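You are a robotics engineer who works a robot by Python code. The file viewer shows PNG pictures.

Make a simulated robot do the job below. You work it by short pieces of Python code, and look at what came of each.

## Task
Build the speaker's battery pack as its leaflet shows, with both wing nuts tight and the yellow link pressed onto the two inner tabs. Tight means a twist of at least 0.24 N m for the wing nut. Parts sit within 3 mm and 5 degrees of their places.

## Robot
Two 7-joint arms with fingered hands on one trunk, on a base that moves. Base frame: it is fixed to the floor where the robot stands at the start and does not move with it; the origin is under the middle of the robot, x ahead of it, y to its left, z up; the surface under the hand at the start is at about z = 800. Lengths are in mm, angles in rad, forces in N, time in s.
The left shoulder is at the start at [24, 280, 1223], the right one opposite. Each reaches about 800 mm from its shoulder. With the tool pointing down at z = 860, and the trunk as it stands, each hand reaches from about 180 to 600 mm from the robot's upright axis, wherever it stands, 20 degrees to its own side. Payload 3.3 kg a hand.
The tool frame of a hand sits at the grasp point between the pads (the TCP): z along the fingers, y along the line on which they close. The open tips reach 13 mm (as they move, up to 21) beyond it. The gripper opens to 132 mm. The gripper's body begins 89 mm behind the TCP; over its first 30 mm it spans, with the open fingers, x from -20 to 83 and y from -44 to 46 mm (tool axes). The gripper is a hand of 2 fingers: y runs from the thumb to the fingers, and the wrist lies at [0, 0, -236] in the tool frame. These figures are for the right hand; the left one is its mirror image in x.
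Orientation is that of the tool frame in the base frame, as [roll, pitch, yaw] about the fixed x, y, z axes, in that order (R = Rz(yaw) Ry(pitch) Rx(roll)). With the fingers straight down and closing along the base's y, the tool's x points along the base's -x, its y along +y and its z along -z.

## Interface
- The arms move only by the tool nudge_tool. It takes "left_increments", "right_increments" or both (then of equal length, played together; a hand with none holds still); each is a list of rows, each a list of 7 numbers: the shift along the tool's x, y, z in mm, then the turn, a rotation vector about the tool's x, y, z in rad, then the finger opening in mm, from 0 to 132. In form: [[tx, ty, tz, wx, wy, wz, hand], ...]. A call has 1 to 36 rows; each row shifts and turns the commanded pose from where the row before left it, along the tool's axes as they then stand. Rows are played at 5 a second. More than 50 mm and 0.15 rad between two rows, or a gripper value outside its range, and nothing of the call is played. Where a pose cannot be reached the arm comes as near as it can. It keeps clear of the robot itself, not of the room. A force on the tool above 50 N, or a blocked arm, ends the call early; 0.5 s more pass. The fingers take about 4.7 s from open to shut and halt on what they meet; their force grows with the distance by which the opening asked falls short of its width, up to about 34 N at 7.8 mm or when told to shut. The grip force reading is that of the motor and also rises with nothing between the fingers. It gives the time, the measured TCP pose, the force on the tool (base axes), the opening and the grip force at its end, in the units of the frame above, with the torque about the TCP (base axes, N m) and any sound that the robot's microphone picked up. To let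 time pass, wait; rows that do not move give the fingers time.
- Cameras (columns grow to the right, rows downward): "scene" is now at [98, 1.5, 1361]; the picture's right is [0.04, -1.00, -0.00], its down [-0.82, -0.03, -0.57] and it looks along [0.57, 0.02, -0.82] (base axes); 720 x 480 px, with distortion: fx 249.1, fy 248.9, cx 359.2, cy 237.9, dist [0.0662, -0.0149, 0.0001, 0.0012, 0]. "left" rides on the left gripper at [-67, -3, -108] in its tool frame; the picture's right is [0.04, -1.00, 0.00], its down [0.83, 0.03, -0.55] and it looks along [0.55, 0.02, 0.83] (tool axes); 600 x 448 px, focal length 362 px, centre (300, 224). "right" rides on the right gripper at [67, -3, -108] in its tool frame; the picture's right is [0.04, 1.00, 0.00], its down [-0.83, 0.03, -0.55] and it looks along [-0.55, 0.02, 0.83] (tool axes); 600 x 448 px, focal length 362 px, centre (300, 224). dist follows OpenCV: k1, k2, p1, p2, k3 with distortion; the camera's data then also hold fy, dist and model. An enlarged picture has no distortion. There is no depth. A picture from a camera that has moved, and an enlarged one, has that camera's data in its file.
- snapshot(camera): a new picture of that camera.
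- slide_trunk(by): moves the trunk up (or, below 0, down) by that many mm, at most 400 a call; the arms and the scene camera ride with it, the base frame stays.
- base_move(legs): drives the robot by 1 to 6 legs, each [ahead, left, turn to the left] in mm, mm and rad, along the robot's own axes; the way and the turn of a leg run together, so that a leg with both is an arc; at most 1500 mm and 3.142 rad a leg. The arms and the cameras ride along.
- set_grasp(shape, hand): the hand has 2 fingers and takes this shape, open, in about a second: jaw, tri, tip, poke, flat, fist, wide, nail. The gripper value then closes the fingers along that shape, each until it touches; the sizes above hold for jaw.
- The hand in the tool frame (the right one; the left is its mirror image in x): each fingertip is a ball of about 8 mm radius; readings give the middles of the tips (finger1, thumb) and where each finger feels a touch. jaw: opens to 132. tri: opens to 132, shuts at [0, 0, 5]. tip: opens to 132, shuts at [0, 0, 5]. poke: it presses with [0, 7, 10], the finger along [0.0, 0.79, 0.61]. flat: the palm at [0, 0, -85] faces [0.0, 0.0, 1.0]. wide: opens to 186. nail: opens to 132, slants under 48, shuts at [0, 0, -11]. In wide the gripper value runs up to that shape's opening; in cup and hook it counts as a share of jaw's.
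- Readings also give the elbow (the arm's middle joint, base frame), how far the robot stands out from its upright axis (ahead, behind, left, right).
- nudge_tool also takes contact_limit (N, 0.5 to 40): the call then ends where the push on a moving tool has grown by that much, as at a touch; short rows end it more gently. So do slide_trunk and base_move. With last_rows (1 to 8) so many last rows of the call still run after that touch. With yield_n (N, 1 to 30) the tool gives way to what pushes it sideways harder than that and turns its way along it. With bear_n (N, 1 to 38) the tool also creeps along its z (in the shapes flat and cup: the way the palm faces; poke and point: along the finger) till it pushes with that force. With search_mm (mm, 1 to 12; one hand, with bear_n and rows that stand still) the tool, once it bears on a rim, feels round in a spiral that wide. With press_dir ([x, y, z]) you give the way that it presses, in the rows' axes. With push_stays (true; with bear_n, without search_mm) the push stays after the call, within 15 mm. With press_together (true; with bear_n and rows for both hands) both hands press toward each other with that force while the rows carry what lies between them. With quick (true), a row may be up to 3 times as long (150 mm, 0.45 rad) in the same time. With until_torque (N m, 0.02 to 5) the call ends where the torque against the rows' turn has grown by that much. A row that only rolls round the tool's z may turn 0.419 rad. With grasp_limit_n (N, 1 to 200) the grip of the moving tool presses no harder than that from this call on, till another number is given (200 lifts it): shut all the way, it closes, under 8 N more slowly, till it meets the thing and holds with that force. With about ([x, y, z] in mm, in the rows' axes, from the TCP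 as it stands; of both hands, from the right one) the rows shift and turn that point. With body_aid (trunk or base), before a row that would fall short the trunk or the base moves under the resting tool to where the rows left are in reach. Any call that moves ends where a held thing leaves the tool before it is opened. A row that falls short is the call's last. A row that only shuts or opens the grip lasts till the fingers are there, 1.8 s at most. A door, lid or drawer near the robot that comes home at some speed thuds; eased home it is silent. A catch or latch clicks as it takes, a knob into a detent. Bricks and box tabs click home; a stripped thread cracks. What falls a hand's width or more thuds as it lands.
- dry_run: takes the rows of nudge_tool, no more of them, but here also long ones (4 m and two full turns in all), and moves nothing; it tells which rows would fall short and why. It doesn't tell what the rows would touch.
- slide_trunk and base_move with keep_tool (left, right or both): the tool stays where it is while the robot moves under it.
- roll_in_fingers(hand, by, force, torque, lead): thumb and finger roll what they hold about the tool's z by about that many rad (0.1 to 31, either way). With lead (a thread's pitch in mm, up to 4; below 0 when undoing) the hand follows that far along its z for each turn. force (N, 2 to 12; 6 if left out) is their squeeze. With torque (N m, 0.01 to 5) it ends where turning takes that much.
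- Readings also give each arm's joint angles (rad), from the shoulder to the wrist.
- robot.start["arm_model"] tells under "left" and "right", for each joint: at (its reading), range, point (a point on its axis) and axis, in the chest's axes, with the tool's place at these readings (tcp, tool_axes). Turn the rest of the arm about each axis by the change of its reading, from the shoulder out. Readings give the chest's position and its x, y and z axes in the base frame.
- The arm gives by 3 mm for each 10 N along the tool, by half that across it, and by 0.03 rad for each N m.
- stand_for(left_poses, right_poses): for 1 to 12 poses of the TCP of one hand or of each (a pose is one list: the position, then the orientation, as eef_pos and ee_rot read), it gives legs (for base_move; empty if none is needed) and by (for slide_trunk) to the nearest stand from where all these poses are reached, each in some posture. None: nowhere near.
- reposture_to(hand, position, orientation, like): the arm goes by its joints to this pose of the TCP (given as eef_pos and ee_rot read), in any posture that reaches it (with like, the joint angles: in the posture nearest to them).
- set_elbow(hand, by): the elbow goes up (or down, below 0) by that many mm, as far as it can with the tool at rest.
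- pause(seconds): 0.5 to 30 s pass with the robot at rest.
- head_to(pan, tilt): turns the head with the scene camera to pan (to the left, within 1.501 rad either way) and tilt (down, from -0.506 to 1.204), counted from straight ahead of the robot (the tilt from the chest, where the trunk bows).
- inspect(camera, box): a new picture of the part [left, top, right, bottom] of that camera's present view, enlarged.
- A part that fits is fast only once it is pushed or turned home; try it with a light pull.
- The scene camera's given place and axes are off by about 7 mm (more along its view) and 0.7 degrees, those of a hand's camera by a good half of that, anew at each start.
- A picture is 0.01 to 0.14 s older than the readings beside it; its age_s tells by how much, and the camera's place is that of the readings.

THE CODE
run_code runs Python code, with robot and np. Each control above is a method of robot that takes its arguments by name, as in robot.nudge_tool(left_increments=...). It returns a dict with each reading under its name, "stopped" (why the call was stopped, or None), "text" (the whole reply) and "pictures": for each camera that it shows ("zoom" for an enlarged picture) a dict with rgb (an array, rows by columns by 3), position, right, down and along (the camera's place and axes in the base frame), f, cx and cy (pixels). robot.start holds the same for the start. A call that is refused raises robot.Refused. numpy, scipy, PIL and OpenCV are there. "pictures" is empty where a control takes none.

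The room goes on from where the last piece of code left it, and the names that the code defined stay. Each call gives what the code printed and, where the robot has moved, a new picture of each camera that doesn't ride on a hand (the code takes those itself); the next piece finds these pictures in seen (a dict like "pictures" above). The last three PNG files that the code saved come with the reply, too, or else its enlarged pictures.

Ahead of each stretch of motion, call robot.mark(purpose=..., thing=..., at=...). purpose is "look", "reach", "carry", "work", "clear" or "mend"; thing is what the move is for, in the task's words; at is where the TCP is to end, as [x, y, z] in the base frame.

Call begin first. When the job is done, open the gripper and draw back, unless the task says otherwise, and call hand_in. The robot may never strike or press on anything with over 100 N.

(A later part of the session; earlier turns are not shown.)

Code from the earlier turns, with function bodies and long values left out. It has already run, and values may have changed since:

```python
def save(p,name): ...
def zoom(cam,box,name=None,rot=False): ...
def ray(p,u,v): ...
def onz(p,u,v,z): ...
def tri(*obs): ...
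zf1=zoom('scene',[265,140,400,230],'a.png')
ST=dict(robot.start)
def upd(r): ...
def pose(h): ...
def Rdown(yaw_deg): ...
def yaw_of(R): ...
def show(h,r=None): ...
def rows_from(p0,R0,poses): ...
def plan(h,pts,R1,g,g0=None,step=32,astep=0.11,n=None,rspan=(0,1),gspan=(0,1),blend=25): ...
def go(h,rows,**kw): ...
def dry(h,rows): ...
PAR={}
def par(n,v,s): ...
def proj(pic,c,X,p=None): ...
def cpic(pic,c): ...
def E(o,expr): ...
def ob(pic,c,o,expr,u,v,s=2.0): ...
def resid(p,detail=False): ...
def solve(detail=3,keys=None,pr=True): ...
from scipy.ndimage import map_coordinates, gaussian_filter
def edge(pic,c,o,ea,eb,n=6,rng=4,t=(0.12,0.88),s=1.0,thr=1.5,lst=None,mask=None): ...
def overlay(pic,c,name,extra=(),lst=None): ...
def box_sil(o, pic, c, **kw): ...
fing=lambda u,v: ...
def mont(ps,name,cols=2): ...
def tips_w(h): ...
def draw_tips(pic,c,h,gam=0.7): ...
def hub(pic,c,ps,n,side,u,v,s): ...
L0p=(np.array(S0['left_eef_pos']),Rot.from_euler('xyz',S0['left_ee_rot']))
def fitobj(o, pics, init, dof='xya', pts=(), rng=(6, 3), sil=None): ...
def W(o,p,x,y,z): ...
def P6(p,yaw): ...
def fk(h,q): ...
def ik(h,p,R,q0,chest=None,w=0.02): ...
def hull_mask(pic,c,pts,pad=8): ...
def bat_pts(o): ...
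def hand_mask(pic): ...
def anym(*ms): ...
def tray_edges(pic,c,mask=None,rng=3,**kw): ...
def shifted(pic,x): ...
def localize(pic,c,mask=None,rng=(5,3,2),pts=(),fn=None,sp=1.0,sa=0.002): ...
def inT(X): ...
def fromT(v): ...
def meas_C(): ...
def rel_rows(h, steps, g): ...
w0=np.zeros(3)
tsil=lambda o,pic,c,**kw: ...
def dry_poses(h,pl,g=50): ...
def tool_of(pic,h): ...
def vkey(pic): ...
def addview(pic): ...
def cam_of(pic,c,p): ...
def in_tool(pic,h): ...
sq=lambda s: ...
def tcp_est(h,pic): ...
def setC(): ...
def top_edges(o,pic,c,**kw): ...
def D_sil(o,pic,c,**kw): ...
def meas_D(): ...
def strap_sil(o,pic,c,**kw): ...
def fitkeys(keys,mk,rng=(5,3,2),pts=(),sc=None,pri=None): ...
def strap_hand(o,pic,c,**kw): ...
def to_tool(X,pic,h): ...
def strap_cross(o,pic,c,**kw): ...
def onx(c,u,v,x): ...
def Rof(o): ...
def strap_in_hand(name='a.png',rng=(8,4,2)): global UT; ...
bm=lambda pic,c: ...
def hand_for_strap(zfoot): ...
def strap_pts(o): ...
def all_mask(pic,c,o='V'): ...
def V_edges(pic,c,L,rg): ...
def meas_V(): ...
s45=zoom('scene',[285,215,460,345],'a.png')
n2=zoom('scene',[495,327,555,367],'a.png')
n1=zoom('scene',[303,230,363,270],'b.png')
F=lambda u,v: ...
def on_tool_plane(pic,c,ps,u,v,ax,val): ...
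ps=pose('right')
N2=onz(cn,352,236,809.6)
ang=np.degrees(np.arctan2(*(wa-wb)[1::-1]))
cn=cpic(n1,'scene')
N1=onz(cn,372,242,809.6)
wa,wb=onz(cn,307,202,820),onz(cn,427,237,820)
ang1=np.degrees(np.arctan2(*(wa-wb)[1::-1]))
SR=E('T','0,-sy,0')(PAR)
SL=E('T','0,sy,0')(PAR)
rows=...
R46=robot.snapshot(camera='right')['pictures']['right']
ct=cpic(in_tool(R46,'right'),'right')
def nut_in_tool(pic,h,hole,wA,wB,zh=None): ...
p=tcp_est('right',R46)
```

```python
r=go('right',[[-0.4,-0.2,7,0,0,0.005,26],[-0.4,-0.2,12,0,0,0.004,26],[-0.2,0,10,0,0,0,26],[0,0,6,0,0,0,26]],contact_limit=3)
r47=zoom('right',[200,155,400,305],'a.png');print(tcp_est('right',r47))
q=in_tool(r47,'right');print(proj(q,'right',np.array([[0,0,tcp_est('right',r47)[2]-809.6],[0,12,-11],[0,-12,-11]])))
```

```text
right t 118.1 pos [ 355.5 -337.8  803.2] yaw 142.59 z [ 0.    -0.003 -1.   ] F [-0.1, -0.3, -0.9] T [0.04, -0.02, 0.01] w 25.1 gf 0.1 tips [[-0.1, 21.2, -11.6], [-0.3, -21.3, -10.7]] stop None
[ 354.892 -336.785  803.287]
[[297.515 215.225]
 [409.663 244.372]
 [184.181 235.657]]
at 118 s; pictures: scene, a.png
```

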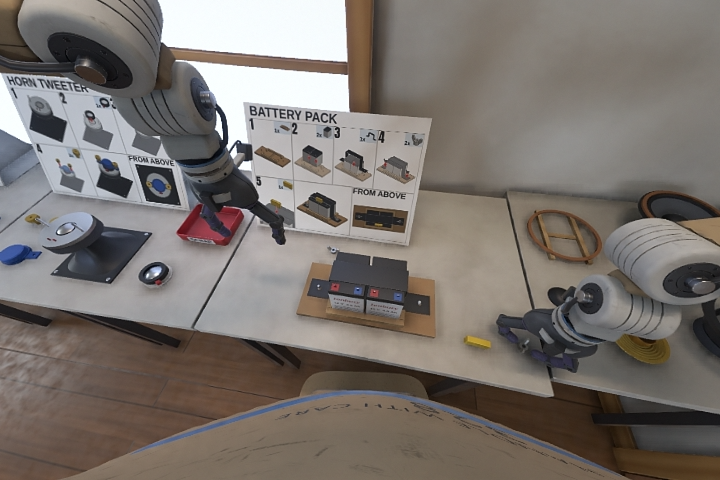

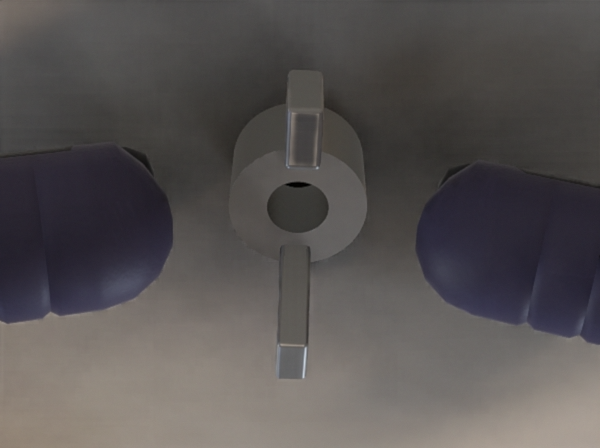

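```python
r=go('right',[[0.6,0.2,2,0,0,0,26],[0,0,1.5,0,0,0,26]]+[[0,0,0,0,0,0,26]]*3,bear_n=3);print(r.get('right_touch'))
r48=zoom('right',[200,155,400,305],'a.png');print(tcp_est('right',r48))
q=in_tool(r48,'right');print(proj(q,'right',np.array([[0,0,tcp_est('right',r48)[2]-809.6],[0,12,-11],[0,-12,-11]])))
```

```text
right t 119.3 pos [ 357.2 -336.6  796.4] yaw 142.59 z [ 0.001 -0.002 -1.   ] F [0.9, 1.2, 4.2] T [0.04, 0.02, -0.03] w 24.9 gf 0.1 tips [[-0.1, 21.2, -11.6], [-0.3, -21.2, -12.9]] stop None
[[-1.1, 16.3, -2.5], [0.3, -20.4, -3.1]]
[ 356.158 -336.049  796.834]
[[296.985 249.809]
 [409.663 244.372]
 [184.181 235.657]]
at 119 s; pictures: scene, a.png
```

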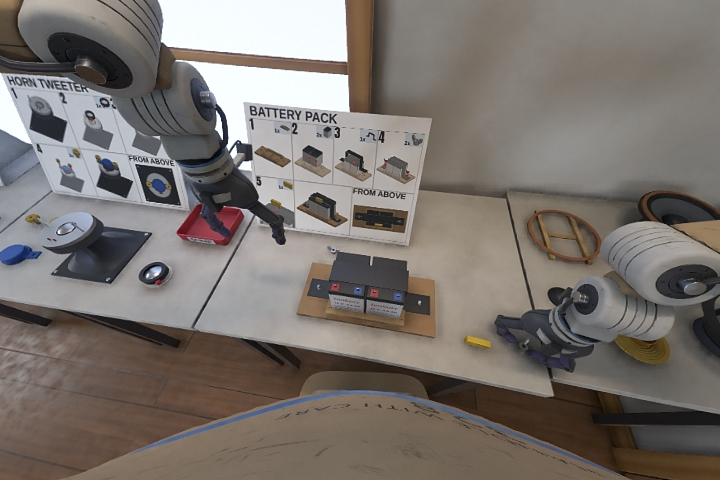

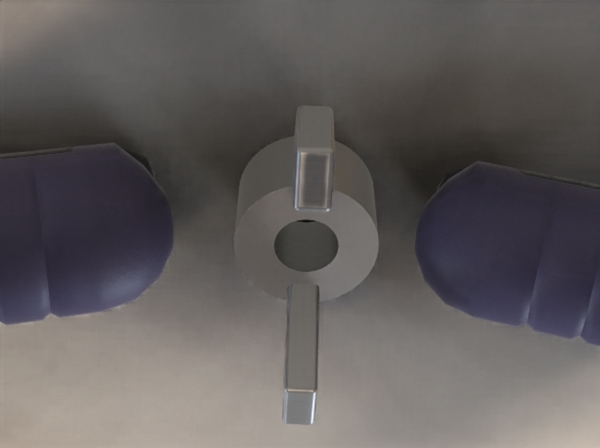

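```python
r=go('right',[[0.2,0.7,0,0,0,0,0]]+[[0,0,0,0,0,0,0]]*5,bear_n=2.5,grasp_limit_n=5);print(r.get('right_touch'))
r49=zoom('right',[200,155,400,305])
if ST['right_finger_force']>3.5 and 7<ST['right_gripper_width']<17:
    robot.mark(purpose='carry',thing='right wing nut',at=[SR[0],SR[1],820])
    r=go('right',[[0,0,-4,0,0,0,0],[0,0,-8,0,0,0,0],[0,0,-8,0,0,0,0]]);print(r.get('right_touch'))
r50=zoom('right',[200,155,400,305]);mont([r49,r50],'a.png');zoom('scene',[490,315,580,375],'b.png');
```

```text
right t 121.3 pos [ 355.3 -338.1  796.1] yaw 142.59 z [ 0.003 -0.003 -1.   ] F [0.3, 1.3, 3.2] T [0.04, 0.0, -0.03] w 12.8 gf 5.2 tips [[-0.5, 13.3, -12.4], [0.1, -15.9, -12.2]] stop None
[[-0.2, 8.3, -10.0], [0.0, -9.6, -8.6]]
right t 122.4 pos [ 355.2 -339.1  814.5] yaw 142.47 z [ 0.003 -0.003 -1.   ] F [0.0, 0.5, 0.4] T [0.02, -0.02, 0.02] w 12.3 gf 5.1 tips [[-0.5, 13.3, -12.4], [0.1, -15.9, -12.2]] stop None
[[0.7, 6.8, -11.5], [-0.4, -8.5, -11.9]]
at 122 s; pictures: scene, a.png, b.png
```

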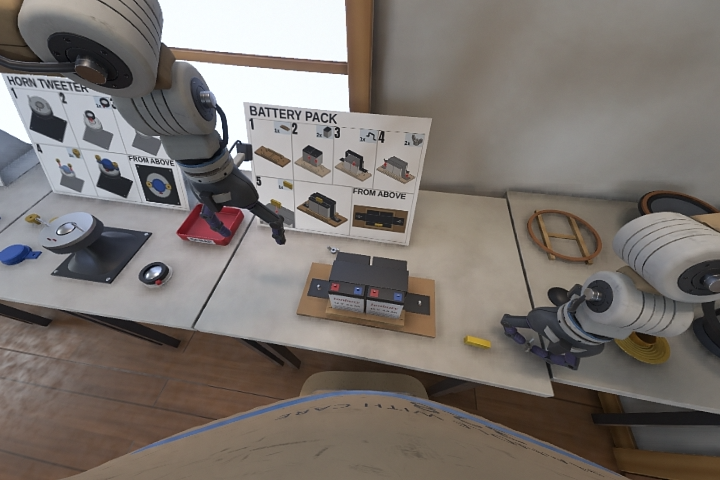

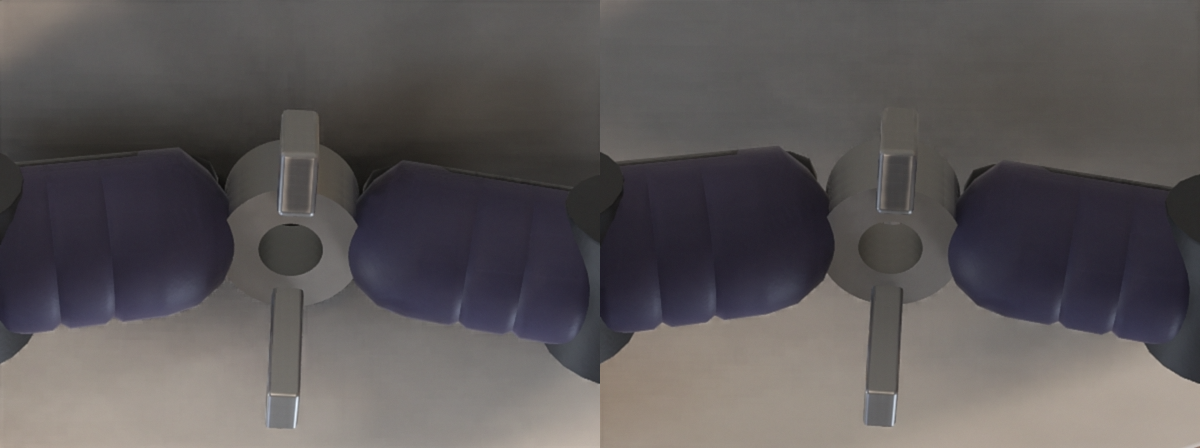

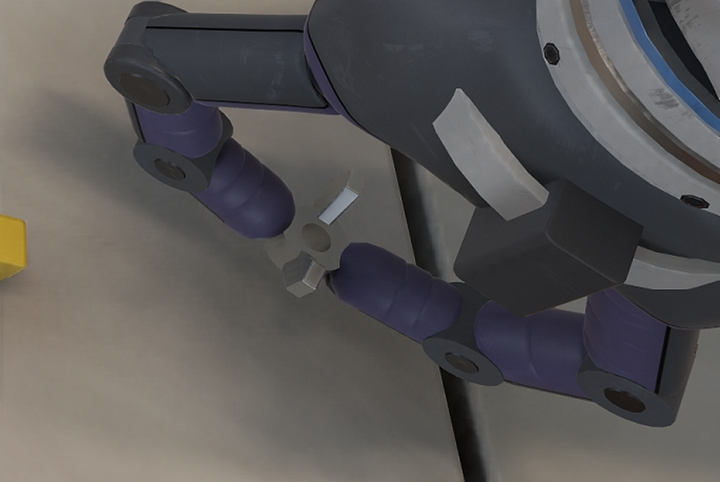

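```python
PAR.update(Vx=PAR['Tx'],Vy=PAR['Ty'],Vz=11.5,Va=PAR['Ta'],Vp=0,Vq=0)
s51=zoom('scene',[290,240,445,345]);fitobj('T',[(s51,'scene',all_mask(s51,'scene'))],{},sil=tsil,rng=(4,2))
Ls=fitkeys(['Vx','Vy','Va'],lambda L,rg:V_edges(s51,'scene',L,rg),rng=(6,3,2));print(inT(E('V','0,0,0')(PAR)));overlay(s51,'scene','c.png',lst=Ls)
SR=E('T','0,-sy,0')(PAR);SL=E('T','0,sy,0')(PAR);Tyaw=np.degrees(PAR['Ta'])
sR=zoom('scene',[399,289,439,316]);sL=zoom('scene',[299,274,339,301])
Y0=Tyaw+90+27;tg=np.array([SR[0],SR[1],840])-Rdown(Y0).apply([0.3,-0.7,0])
rows=plan('right',[[365,-315,846],[420,-205,846],tg],Rdown(Y0),0,step=24,blend=30,rspan=(0.05,.75));dry('right',rows)
r=go('right',rows);print(r.get('right_touch'))
R52=robot.snapshot(camera='right')['pictures']['right'];r52=zoom('right',[180,110,420,290]);mont([R52,r52],'a.png');s52=zoom('scene',[370,265,490,345]);mont([s52,sR],'b.png')
```

```text
T {'x': 447.4, 'y': -26.51, 'a': np.float64(-7.65)} med 0.17 39
{'Vx': 446.92, 'Vy': -27.35, 'Va': np.float64(-7.53)} med 0.32 42
[-0.363 -0.902 11.5  ]
every row is in reach
right fingertips at the last pose, as now bent (base frame): [[419.0, -144.0, 853.0], [445.0, -134.0, 853.0]]
right t 125.9 pos [ 431.3 -140.   842. ] yaw 109.53 z [ 0.001  0.002 -1.   ] F [0.4, 0.1, 0.1] T [0.0, 0.0, 0.0] w 12.3 gf 4.7 tips [[-0.5, 13.3, -12.4], [0.1, -15.9, -12.2]] stop None
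[[-0.5, 7.4, -11.0], [0.1, -8.9, -12.1]]
at 126 s; pictures: scene, c.png, a.png, b.png
```

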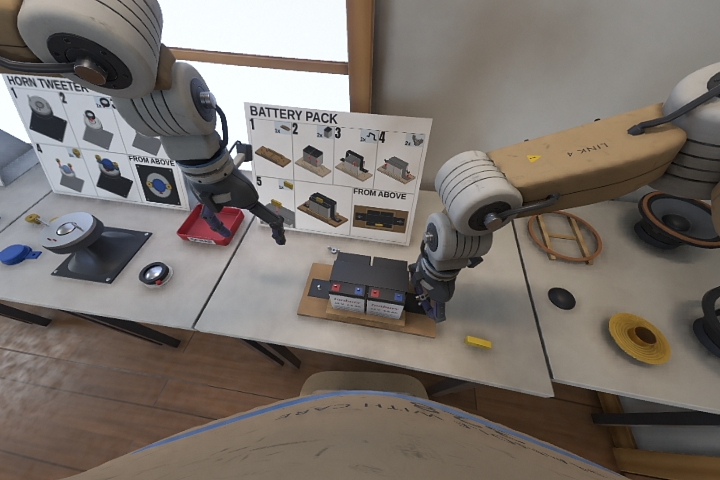

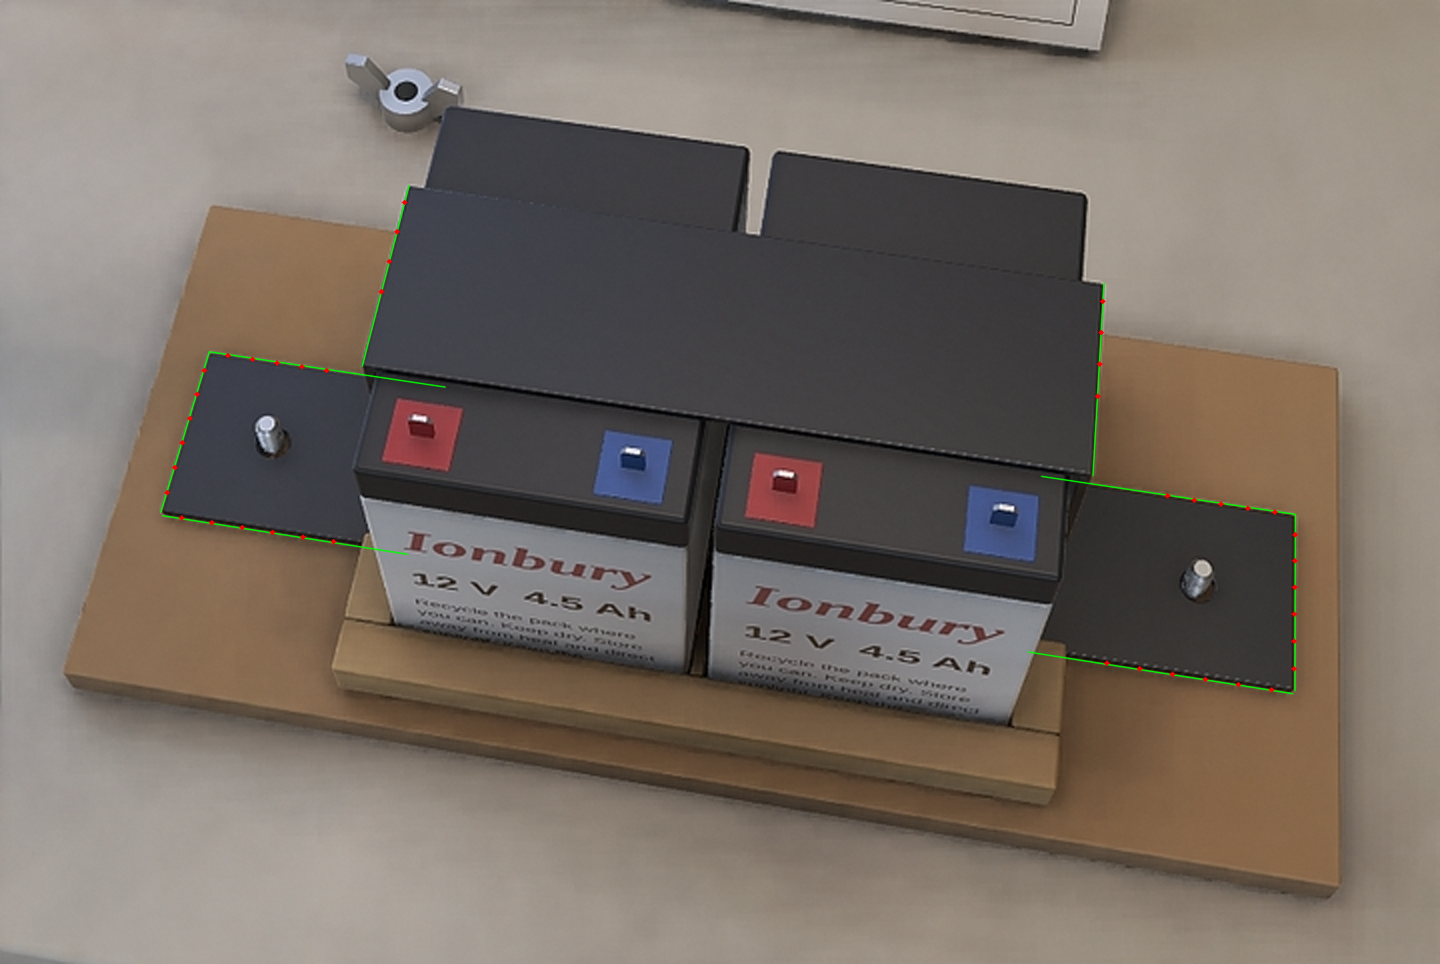

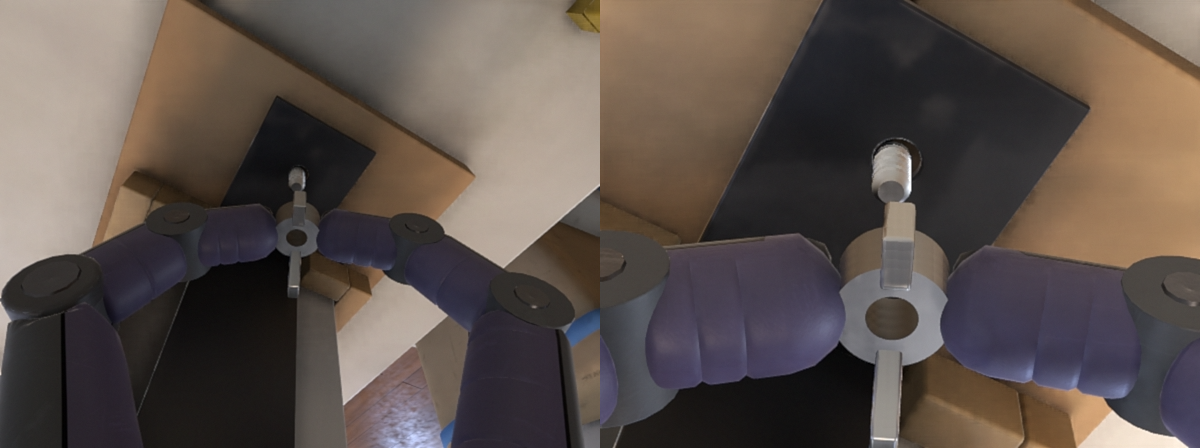

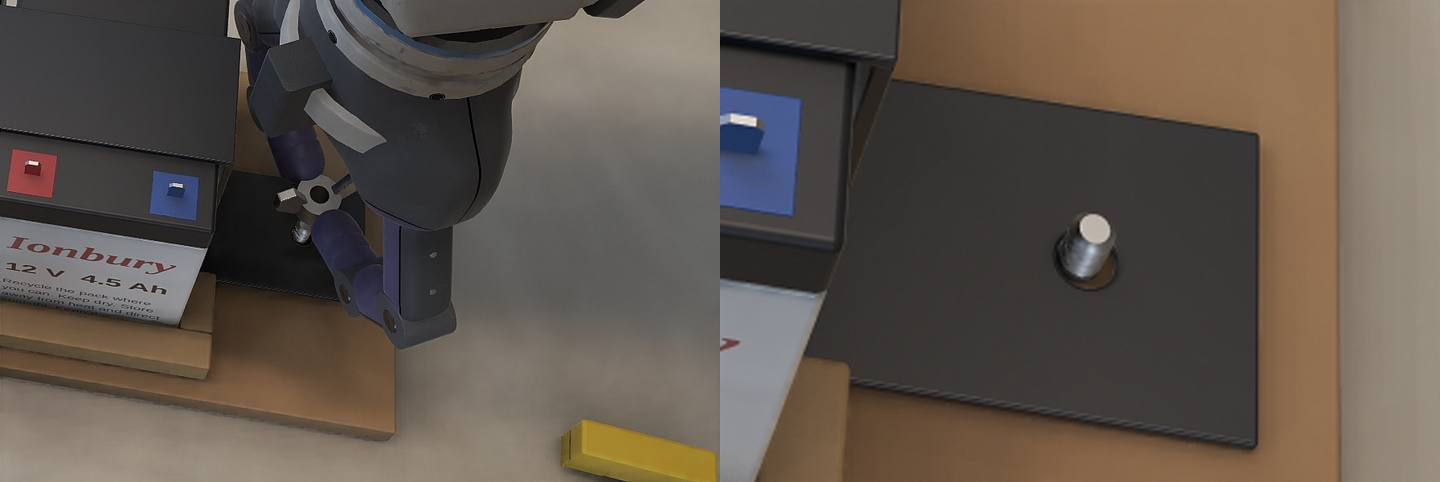

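```python
def end_edges(sg):
    s='' if sg>0 else '-'
    def fn(pic,c,mask=None,**kw):
        for sx in('','-'):
            edge(pic,c,'T',f'{sx}bx,{s}by,bt',f'{sx}bx,{s}88,bt',8,mask=mask,**kw);edge(pic,c,'V',f'{sx}sw,{s}se,2',f'{sx}sw,{s}90,2',8,mask=mask,**kw)
        edge(pic,c,'T',f'-bx,{s}by,bt',f'bx,{s}by,bt',10,mask=mask,**kw);edge(pic,c,'V',f'-sw,{s}se,0.3',f'sw,{s}se,0.3',8,mask=mask,**kw)
    return fn
R52l=localize(R52,'right',lambda u,v:v>195,fn=end_edges(-1))
def like(pic,loc): q=dict(pic);q.update({k:loc[k] for k in('position','right','down','along')});return q
h=cpic(like(r52,R52l),'right')
st=tri((h,291.5,190),(cpic(sR,'scene'),375,228));nt=tri((h,292,318.5),(cpic(s52,'scene'),319.5,194));print(st,nt,inT(st[0]),inT(nt[0]),nt[0]-st[0])
print('nut in tool',to_tool(nt[0],R52l,'right'),'stud in tool',to_tool(st[0],R52l,'right'),tcp_est('right',R52))
overlay(R52l,'right','a.png',lst=R52l['_L'])
```

```text
loc right [-0.48 -0.04 -0.82] [-0.2  1.5 -0.2] med 0.63 39
(array([ 432.216, -140.901,  823.798]), [0.11, 0.11]) (array([ 431.134, -139.757,  854.754]), [0.11, 0.11]) [   0.182 -115.397   23.624] [  -1.042 -114.407   54.581] [-1.081  1.144 30.957]
nut in tool [  1.126  -0.613 -13.953] stud in tool [ 2.718 -1.19  16.998] [ 430.979 -139.564  841.715]
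at 126 s; pictures: a.png
```

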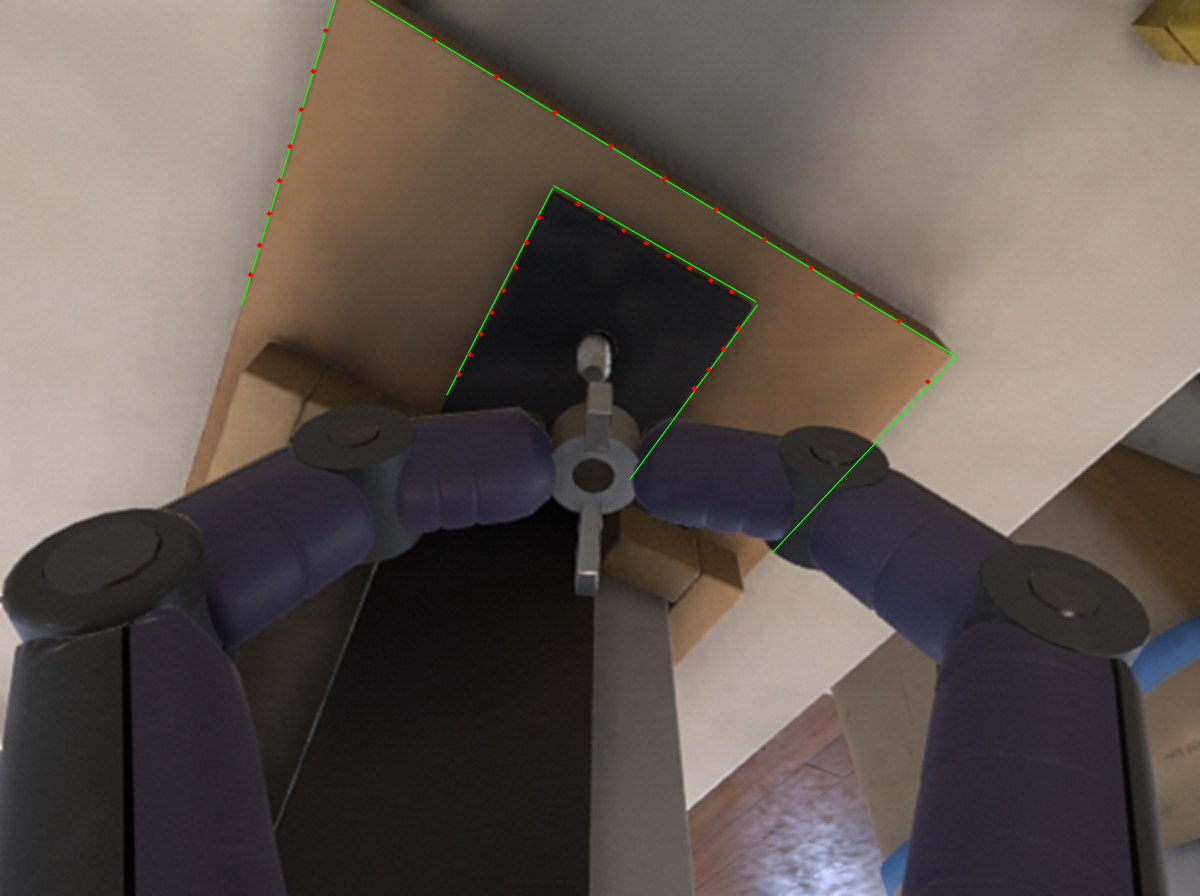

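```python
STUD_R=st[0].copy();NIT=to_tool(nt[0],R52l,'right')
d=np.array([1.08,-1.14,0])
r=go('right',rel_rows('right',[(d*t+[0,0,-z],w0) for t,z in((.4,4),(.8,11),(1,16.5),(1,19))],0))
def from_tool(Xt,pic,h):
    o,Rm=cam_of(pic,h,PAR);o2,R2=cam_of(in_tool(pic,h),h,PAR);return o+Rm@(R2.T@(np.array(Xt)-o2))
def dark_centre(pic,uv,rad):
    g=np.asarray(pic['rgb']).astype(float).mean(2);u,v=uv;best=None
    yy,xx=np.mgrid[:g.shape[0],:g.shape[1]]
    for du in np.arange(-rad,rad+.1,.5):
        for dv in np.arange(-rad,rad+.1,.5):
            a=np.linspace(0,6.28,24);f=lambda k:map_coordinates(g,[v+dv+k*rad*np.sin(a),u+du+k*rad*np.cos(a)],order=1)
            s=np.mean(np.sqrt(f(1.2))-np.sqrt(f(.8)))
            if best is None or s>best[0]: best=(s,u+du,v+dv)
    return best[1:]
def meas_nutR():
    Rr=robot.snapshot(camera='right')['pictures']['right'];Rl=localize(Rr,'right',lambda u,v:v>195,fn=end_edges(-1))
    X=from_tool(NIT,Rl,'right');print('by hand cam',X-STUD_R)
    s=zoom('scene',[399,283,444,313]);uv=dark_centre(s,proj(s,'scene',X)[0],3.35*s['f']/545);Y=onz(cpic(s,'scene'),*uv,X[2]);print('by scene',uv,Y-STUD_R)
    mont([zoom('right',[180,110,420,290]),s],'a.png');return X,Y
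X,Y=meas_nutR()
```

```text
right t 127.1 pos [ 433.1 -141.   823.4] yaw 109.53 z [ 0.001  0.002 -1.   ] F [0.2, 0.1, 0.4] T [0.01, 0.01, -0.01] w 12.3 gf 5.0 tips [[-0.5, 13.3, -12.4], [0.1, -15.9, -12.2]] stop None
loc right [ 0.33  0.84 -1.65] [ 0.2 -0.1 -1.1] med 0.24 29
by hand cam [ 1.067  0.084 11.376]
by scene (np.float64(361.7853600801345), np.float64(264.99115846776044)) [ 0.986 -0.815 11.376]
at 127 s; pictures: scene, a.png
```

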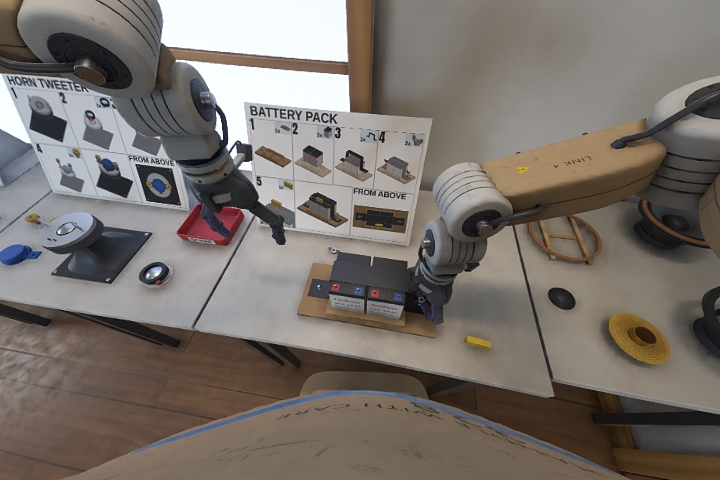

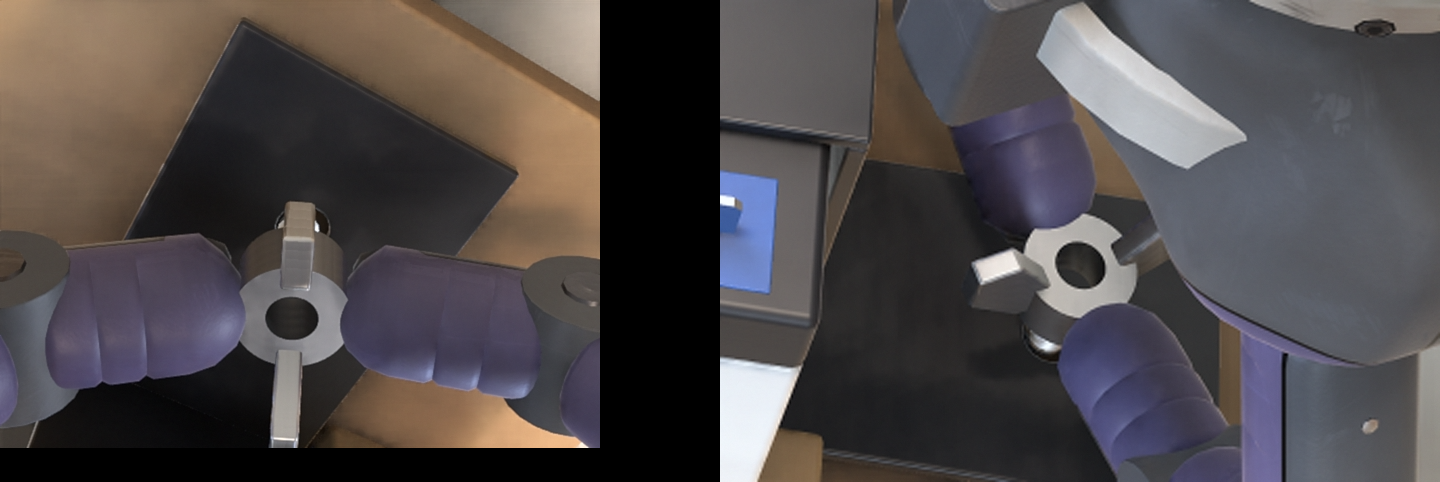

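```python
d=np.array([-0.9,0.4,0])
r=go('right',rel_rows('right',[(d*t+[0,0,-z],w0) for t,z in((.7,.2),(1,.7),(1,1.5),(1,2.3),(1,3.1),(1,3.9),(1,4.7))],0),contact_limit=1.2);print(r.get('right_touch'))
X,Y=meas_nutR()
```

```text
right t 129.3 pos [ 430.5 -140.8  818.4] yaw 109.53 z [ 0.001  0.002 -1.   ] F [1.5, -0.2, 0.0] T [-0.02, 0.01, 0.03] w 12.3 gf 5.1 tips [[-0.5, 13.3, -12.4], [0.1, -15.9, -12.2]] stop stopped in row 7 (right hand): the force on the tool changed by as much as was asked; the commanded pose now lies on the row's line, as far along as the tool got
[[0.1, 7.1, -11.5], [0.2, -7.5, -12.5]]
loc right [ 0.33  1.64 -1.92] [ 0.  -0.2  0.1] med 0.18 28
by hand cam [-0.375  0.994  6.317]
by scene (np.float64(343.8444445143623), np.float64(288.5464798676637)) [-0.268  0.879  6.317]
at 129 s; pictures: scene, a.png
```

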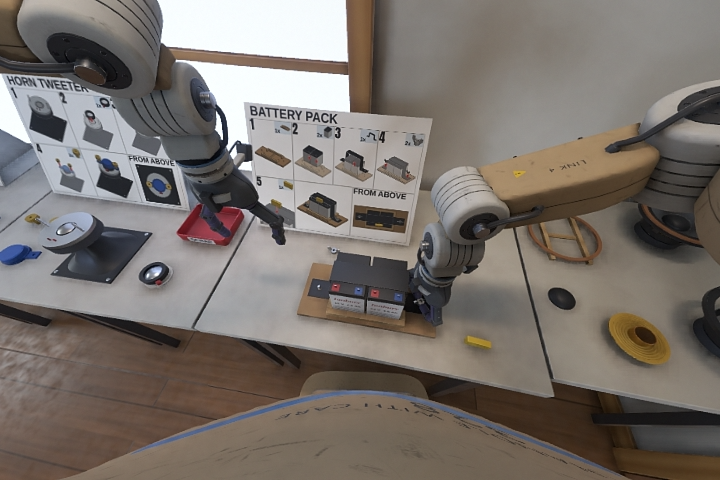

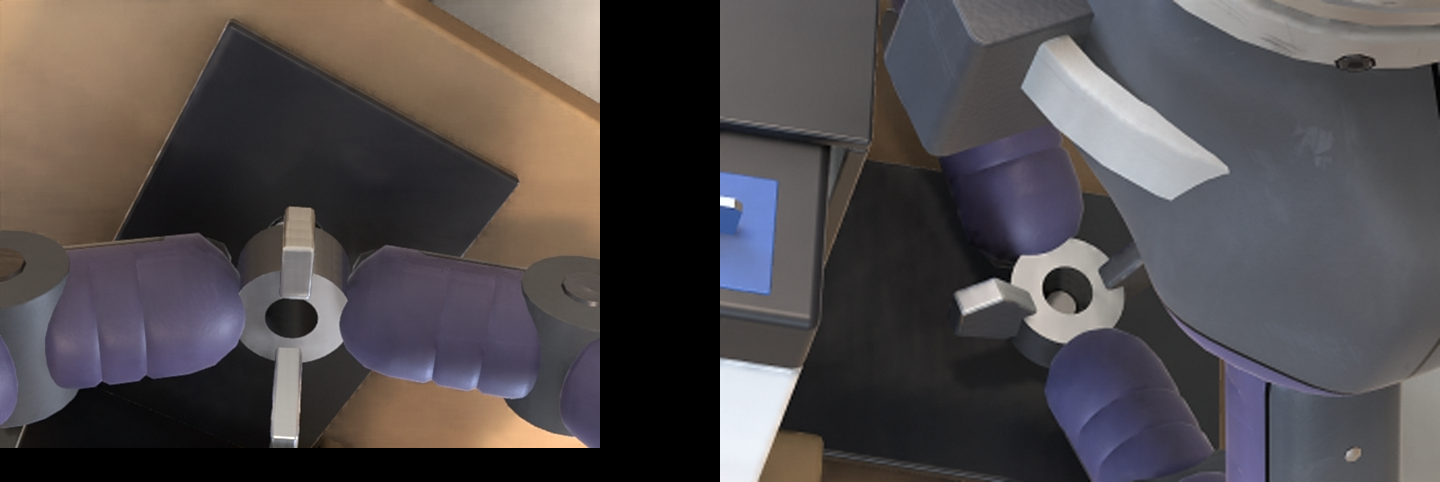

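```python
d=np.array([0.45,-0.55,0])
r=go('right',rel_rows('right',[(d*t+[0,0,-z],w0) for t,z in((1,0),(1,.4),(1,.8),(1,1.2))],0),contact_limit=2.0);print(r.get('right_touch'))
X,Y=meas_nutR()
```

```text
right t 130.3 pos [ 431.3 -139.9  816.8] yaw 109.53 z [ 0.001  0.002 -1.   ] F [2.7, -0.5, 0.1] T [-0.02, 0.03, 0.03] w 12.2 gf 5.5 tips [[-0.2, 14.1, -11.2], [0.1, -15.9, -12.2]] stop None
[[0.3, 6.5, -10.7], [0.2, -8.4, -11.8]]
loc right [-0.88  2.51 -9.7 ] [-0.   0.2  0.1] med 0.28 27
by hand cam [-0.562  1.884 -1.738]
by scene (np.float64(350.69012730817303), np.float64(295.49423566804137)) [ 2.079 -1.785 -1.738]
at 130 s; pictures: scene, a.png
```

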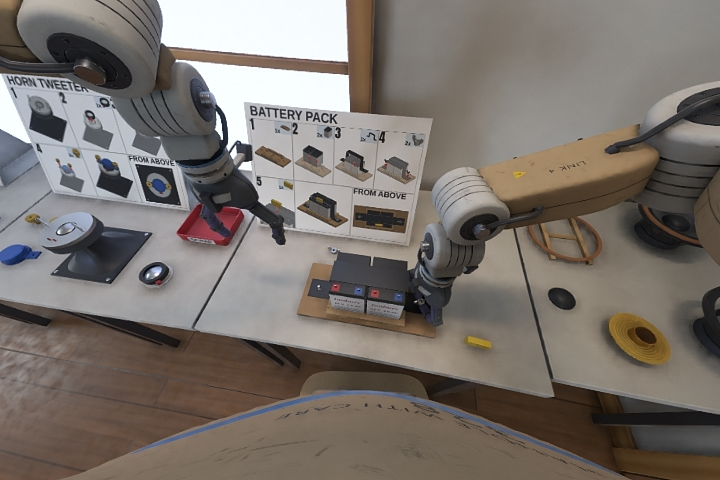

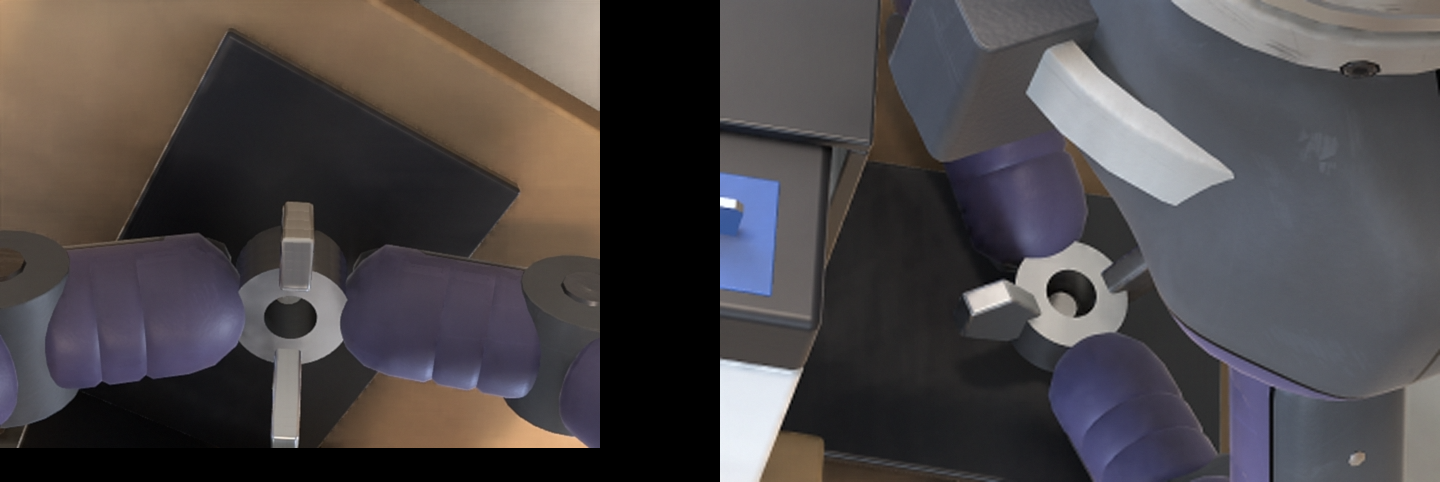

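```python
def meas_nutR(name='a.png'):
    Rr=zoom('right',[180,110,420,290]);p=tcp_est('right',Rr);X=p+pose('right')[1].apply(NIT)-[0,0,.8];print('by pose',X-STUD_R)
    s=zoom('scene',[399,283,444,313]);uv=dark_centre(s,proj(s,'scene',X)[0],3.35*s['f']/545)
    o,d=ray(cpic(s,'scene'),*uv);t=((STUD_R-o)[:2]@d[:2])/(d[:2]@d[:2]);print('by scene, nearest the axis',o+d*t-STUD_R)
    mont([Rr,s],name);return Rr,s
d=np.array([0.35,0.0,0])
r=go('right',rel_rows('right',[(d*t+[0,0,-z],w0) for t,z in((1,0.2),(1,.6),(1,1.0),(1,1.4),(1,1.8),(1,2.2))],0),contact_limit=2.0);print(r.get('right_touch'))
meas_nutR();
```

```text
right t 131.9 pos [ 432.4 -140.6  815.3] yaw 109.53 z [ 0.003  0.003 -1.   ] F [0.9, 1.4, 0.2] T [-0.01, 0.0, -0.01] w 11.8 gf 4.7 tips [[-0.2, 14.1, -11.2], [0.2, -13.9, -12.2]] stop None
[[0.4, 7.2, -11.1], [0.3, -7.7, -11.8]]
by pose [ 0.781 -0.077  4.668]
by scene, nearest the axis [-0.07  -0.118  2.746]
at 132 s; pictures: scene, a.png
```

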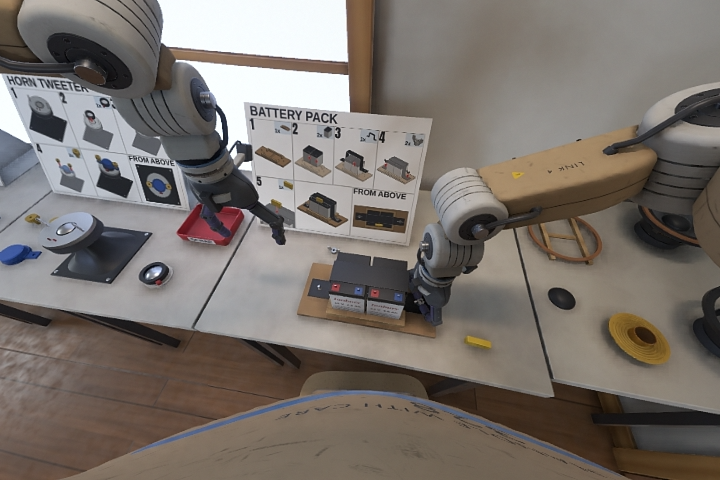

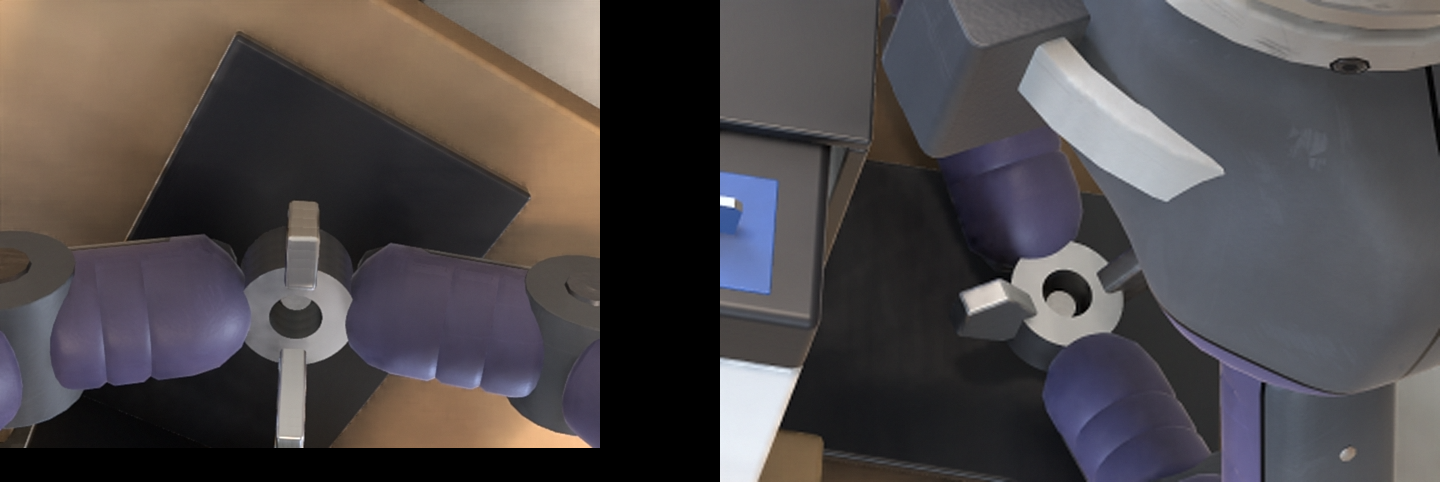

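```python
robot.mark(purpose='work',thing='right wing nut',at=[432,-140.7,813])
r=go('right',[[0,0,0,0,0,0,0]]*4,bear_n=2);print(r.get('right_touch'),r.get('right_mean force'))
meas_nutR();
```

```text
right t 132.8 pos [ 431.6 -139.8  814.1] yaw 109.53 z [-0.001  0.002 -1.   ] F [2.1, 0.2, 2.0] T [0.0, -0.03, 0.0] w 12.4 gf 4.7 tips [[-0.2, 14.1, -11.2], [0.2, -13.9, -12.2]] stop None
[[0.0, 7.7, -11.0], [-0.2, -8.4, -11.5]] [2.32, 0.73, 0.98]
by pose [0.823 0.067 4.071]
by scene, nearest the axis [-0.127 -0.214  2.969]
at 133 s; pictures: scene, a.png
```

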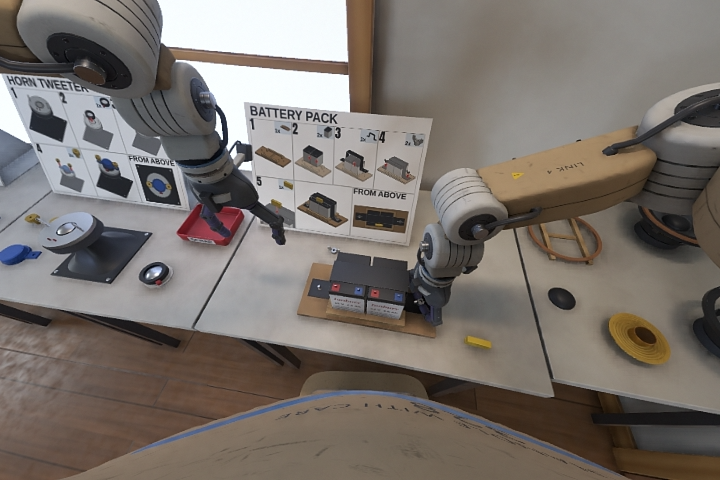

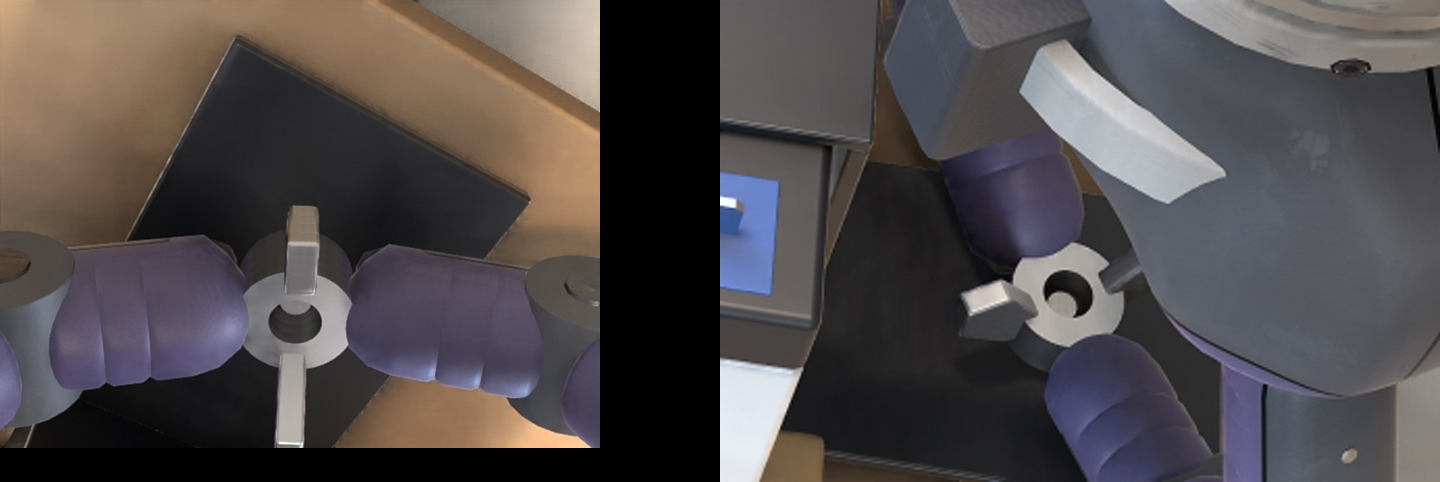

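```python
rows=[[0.05,-0.1,0.03,0,0,a,0] for a in(0.07,0.13,0.14,0.14,0.14,0.14,0.12,0.06)];dry('right',rows)
r=go('right',rows,about=[0.8,-0.3,0],until_torque=0.15);print(r.get('right_touch'),[l for l in r['text'].split('\n') if not l.startswith(('left','right_','chest'))])
meas_nutR();
```

```text
every row is in reach
right fingertips at the last pose, as now bent (base frame): [[422.0, -134.0, 825.0], [444.0, -149.0, 826.0]]
right t 134.9 pos [ 431.9 -140.3  814.2] yaw 55.55 z [ 0.     0.001 -1.   ] F [-1.9, 0.5, 0.6] T [-0.06, -0.03, 0.01] w 11.2 gf 5.0 tips [[-0.2, 14.1, -11.2], [0.2, -13.9, -12.2]] stop None
[[-0.6, 6.9, -11.4], [1.1, -6.7, -11.6]] ['t: 134.9', "right joints allow a turn about the tool's z of: [2.269, -3.84]", 'trunk travel left (down, up): [-502.0, 259.0]', 'robot x, y, heading: [119.8, -23.0, 0.006]', 'stands out: [458.0, 309.0, 459.0, 366.0]', 'head pan, tilt: [0.037, 0.956]']
by pose [-0.45  -0.26   4.188]
by scene, nearest the axis [ 0.32   0.544 11.089]
at 135 s; pictures: scene, a.png
```

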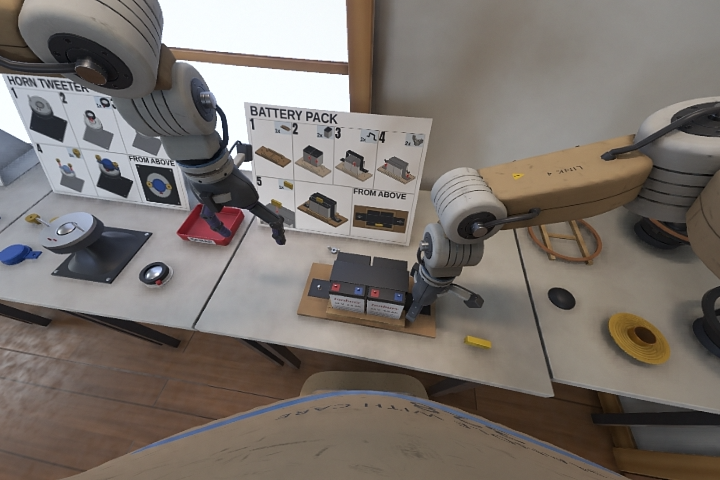

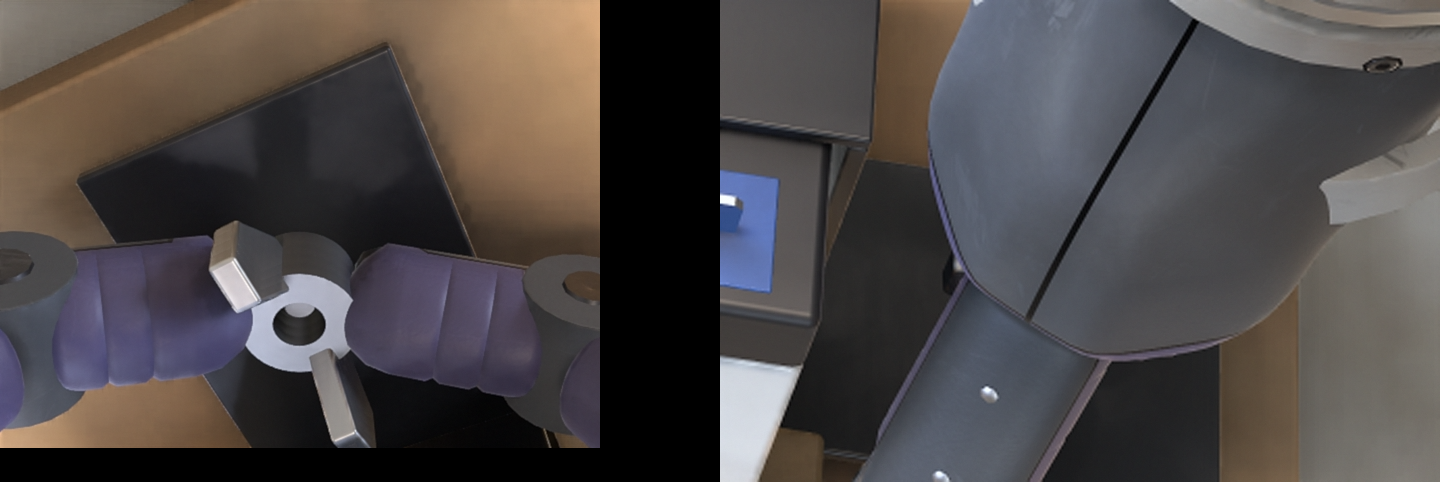

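```python
def on_vplane(c,u,v,P0,angdeg,off):
    e=np.array([np.cos(np.radians(angdeg)),np.sin(np.radians(angdeg)),0]);n=np.array([-e[1],e[0],0]);o,d=ray(c,u,v);t=((P0+off*n-o)@n)/(d@n);X=o+t*d;return round(float((X-P0)@e),1),round(float(X[2]-PAR['zt']),1)
print('wing',[on_vplane(cpic(n1,'scene'),u,v,N1,ang1,1.6) for u,v in((294,207),(319,210),(347,241),(296,226),(338,255))])
robot.mark(purpose='work',thing='right wing nut',at=[432,-140,860])
r=go('right',[[0,0,0,0,0,0,24]],grasp_limit_n=200)
p,R=pose('right')
r=go('right',plan('right',[[p[0],p[1],842],p*[1,1,0]+fromT([12,0,862])],Rdown(Tyaw+90),40,step=14,rspan=(0.35,1),blend=8))
r=upd(robot.set_grasp(shape='jaw',hand='right'));show('right')
R55=zoom('right',[150,60,450,285]);s55=zoom('scene',[385,275,460,325]);mont([R55,s55],'a.png')
```

```text
wing [(16.7, 17.4), (10.7, 19.1), (5.2, 9.6), (17.2, 9.6), (8.0, 2.5)]
right t 135.8 pos [ 435.  -142.7  813.8] yaw 55.61 z [ 0.001  0.    -1.   ] F [-0.3, -0.3, 0.1] T [0.01, -0.02, -0.02] w 23.1 gf 0.0 tips [[-0.2, 20.7, -10.8], [-1.2, -20.6, -11.6]] stop None
right t 138.1 pos [ 445.5 -143.9  863.4] yaw 82.43 z [-0.     0.002 -1.   ] F [0.1, 0.8, 0.7] T [0.01, -0.03, 0.01] w 39.0 gf 0.0 tips [[0.3, 27.6, -11.1], [-0.4, -28.6, -11.4]] stop None
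right t 139.0 pos [ 445.3 -143.7  863.5] yaw 82.25 z [-0.002  0.002 -1.   ] F [-0.5, 0.9, 0.7] T [-0.01, 0.01, -0.02] w 129.2 gf 0.0 tips [[-0.4, 72.5, 5.7], [0.5, -73.2, 4.5]] stop None
at 139 s; pictures: scene, a.png
```

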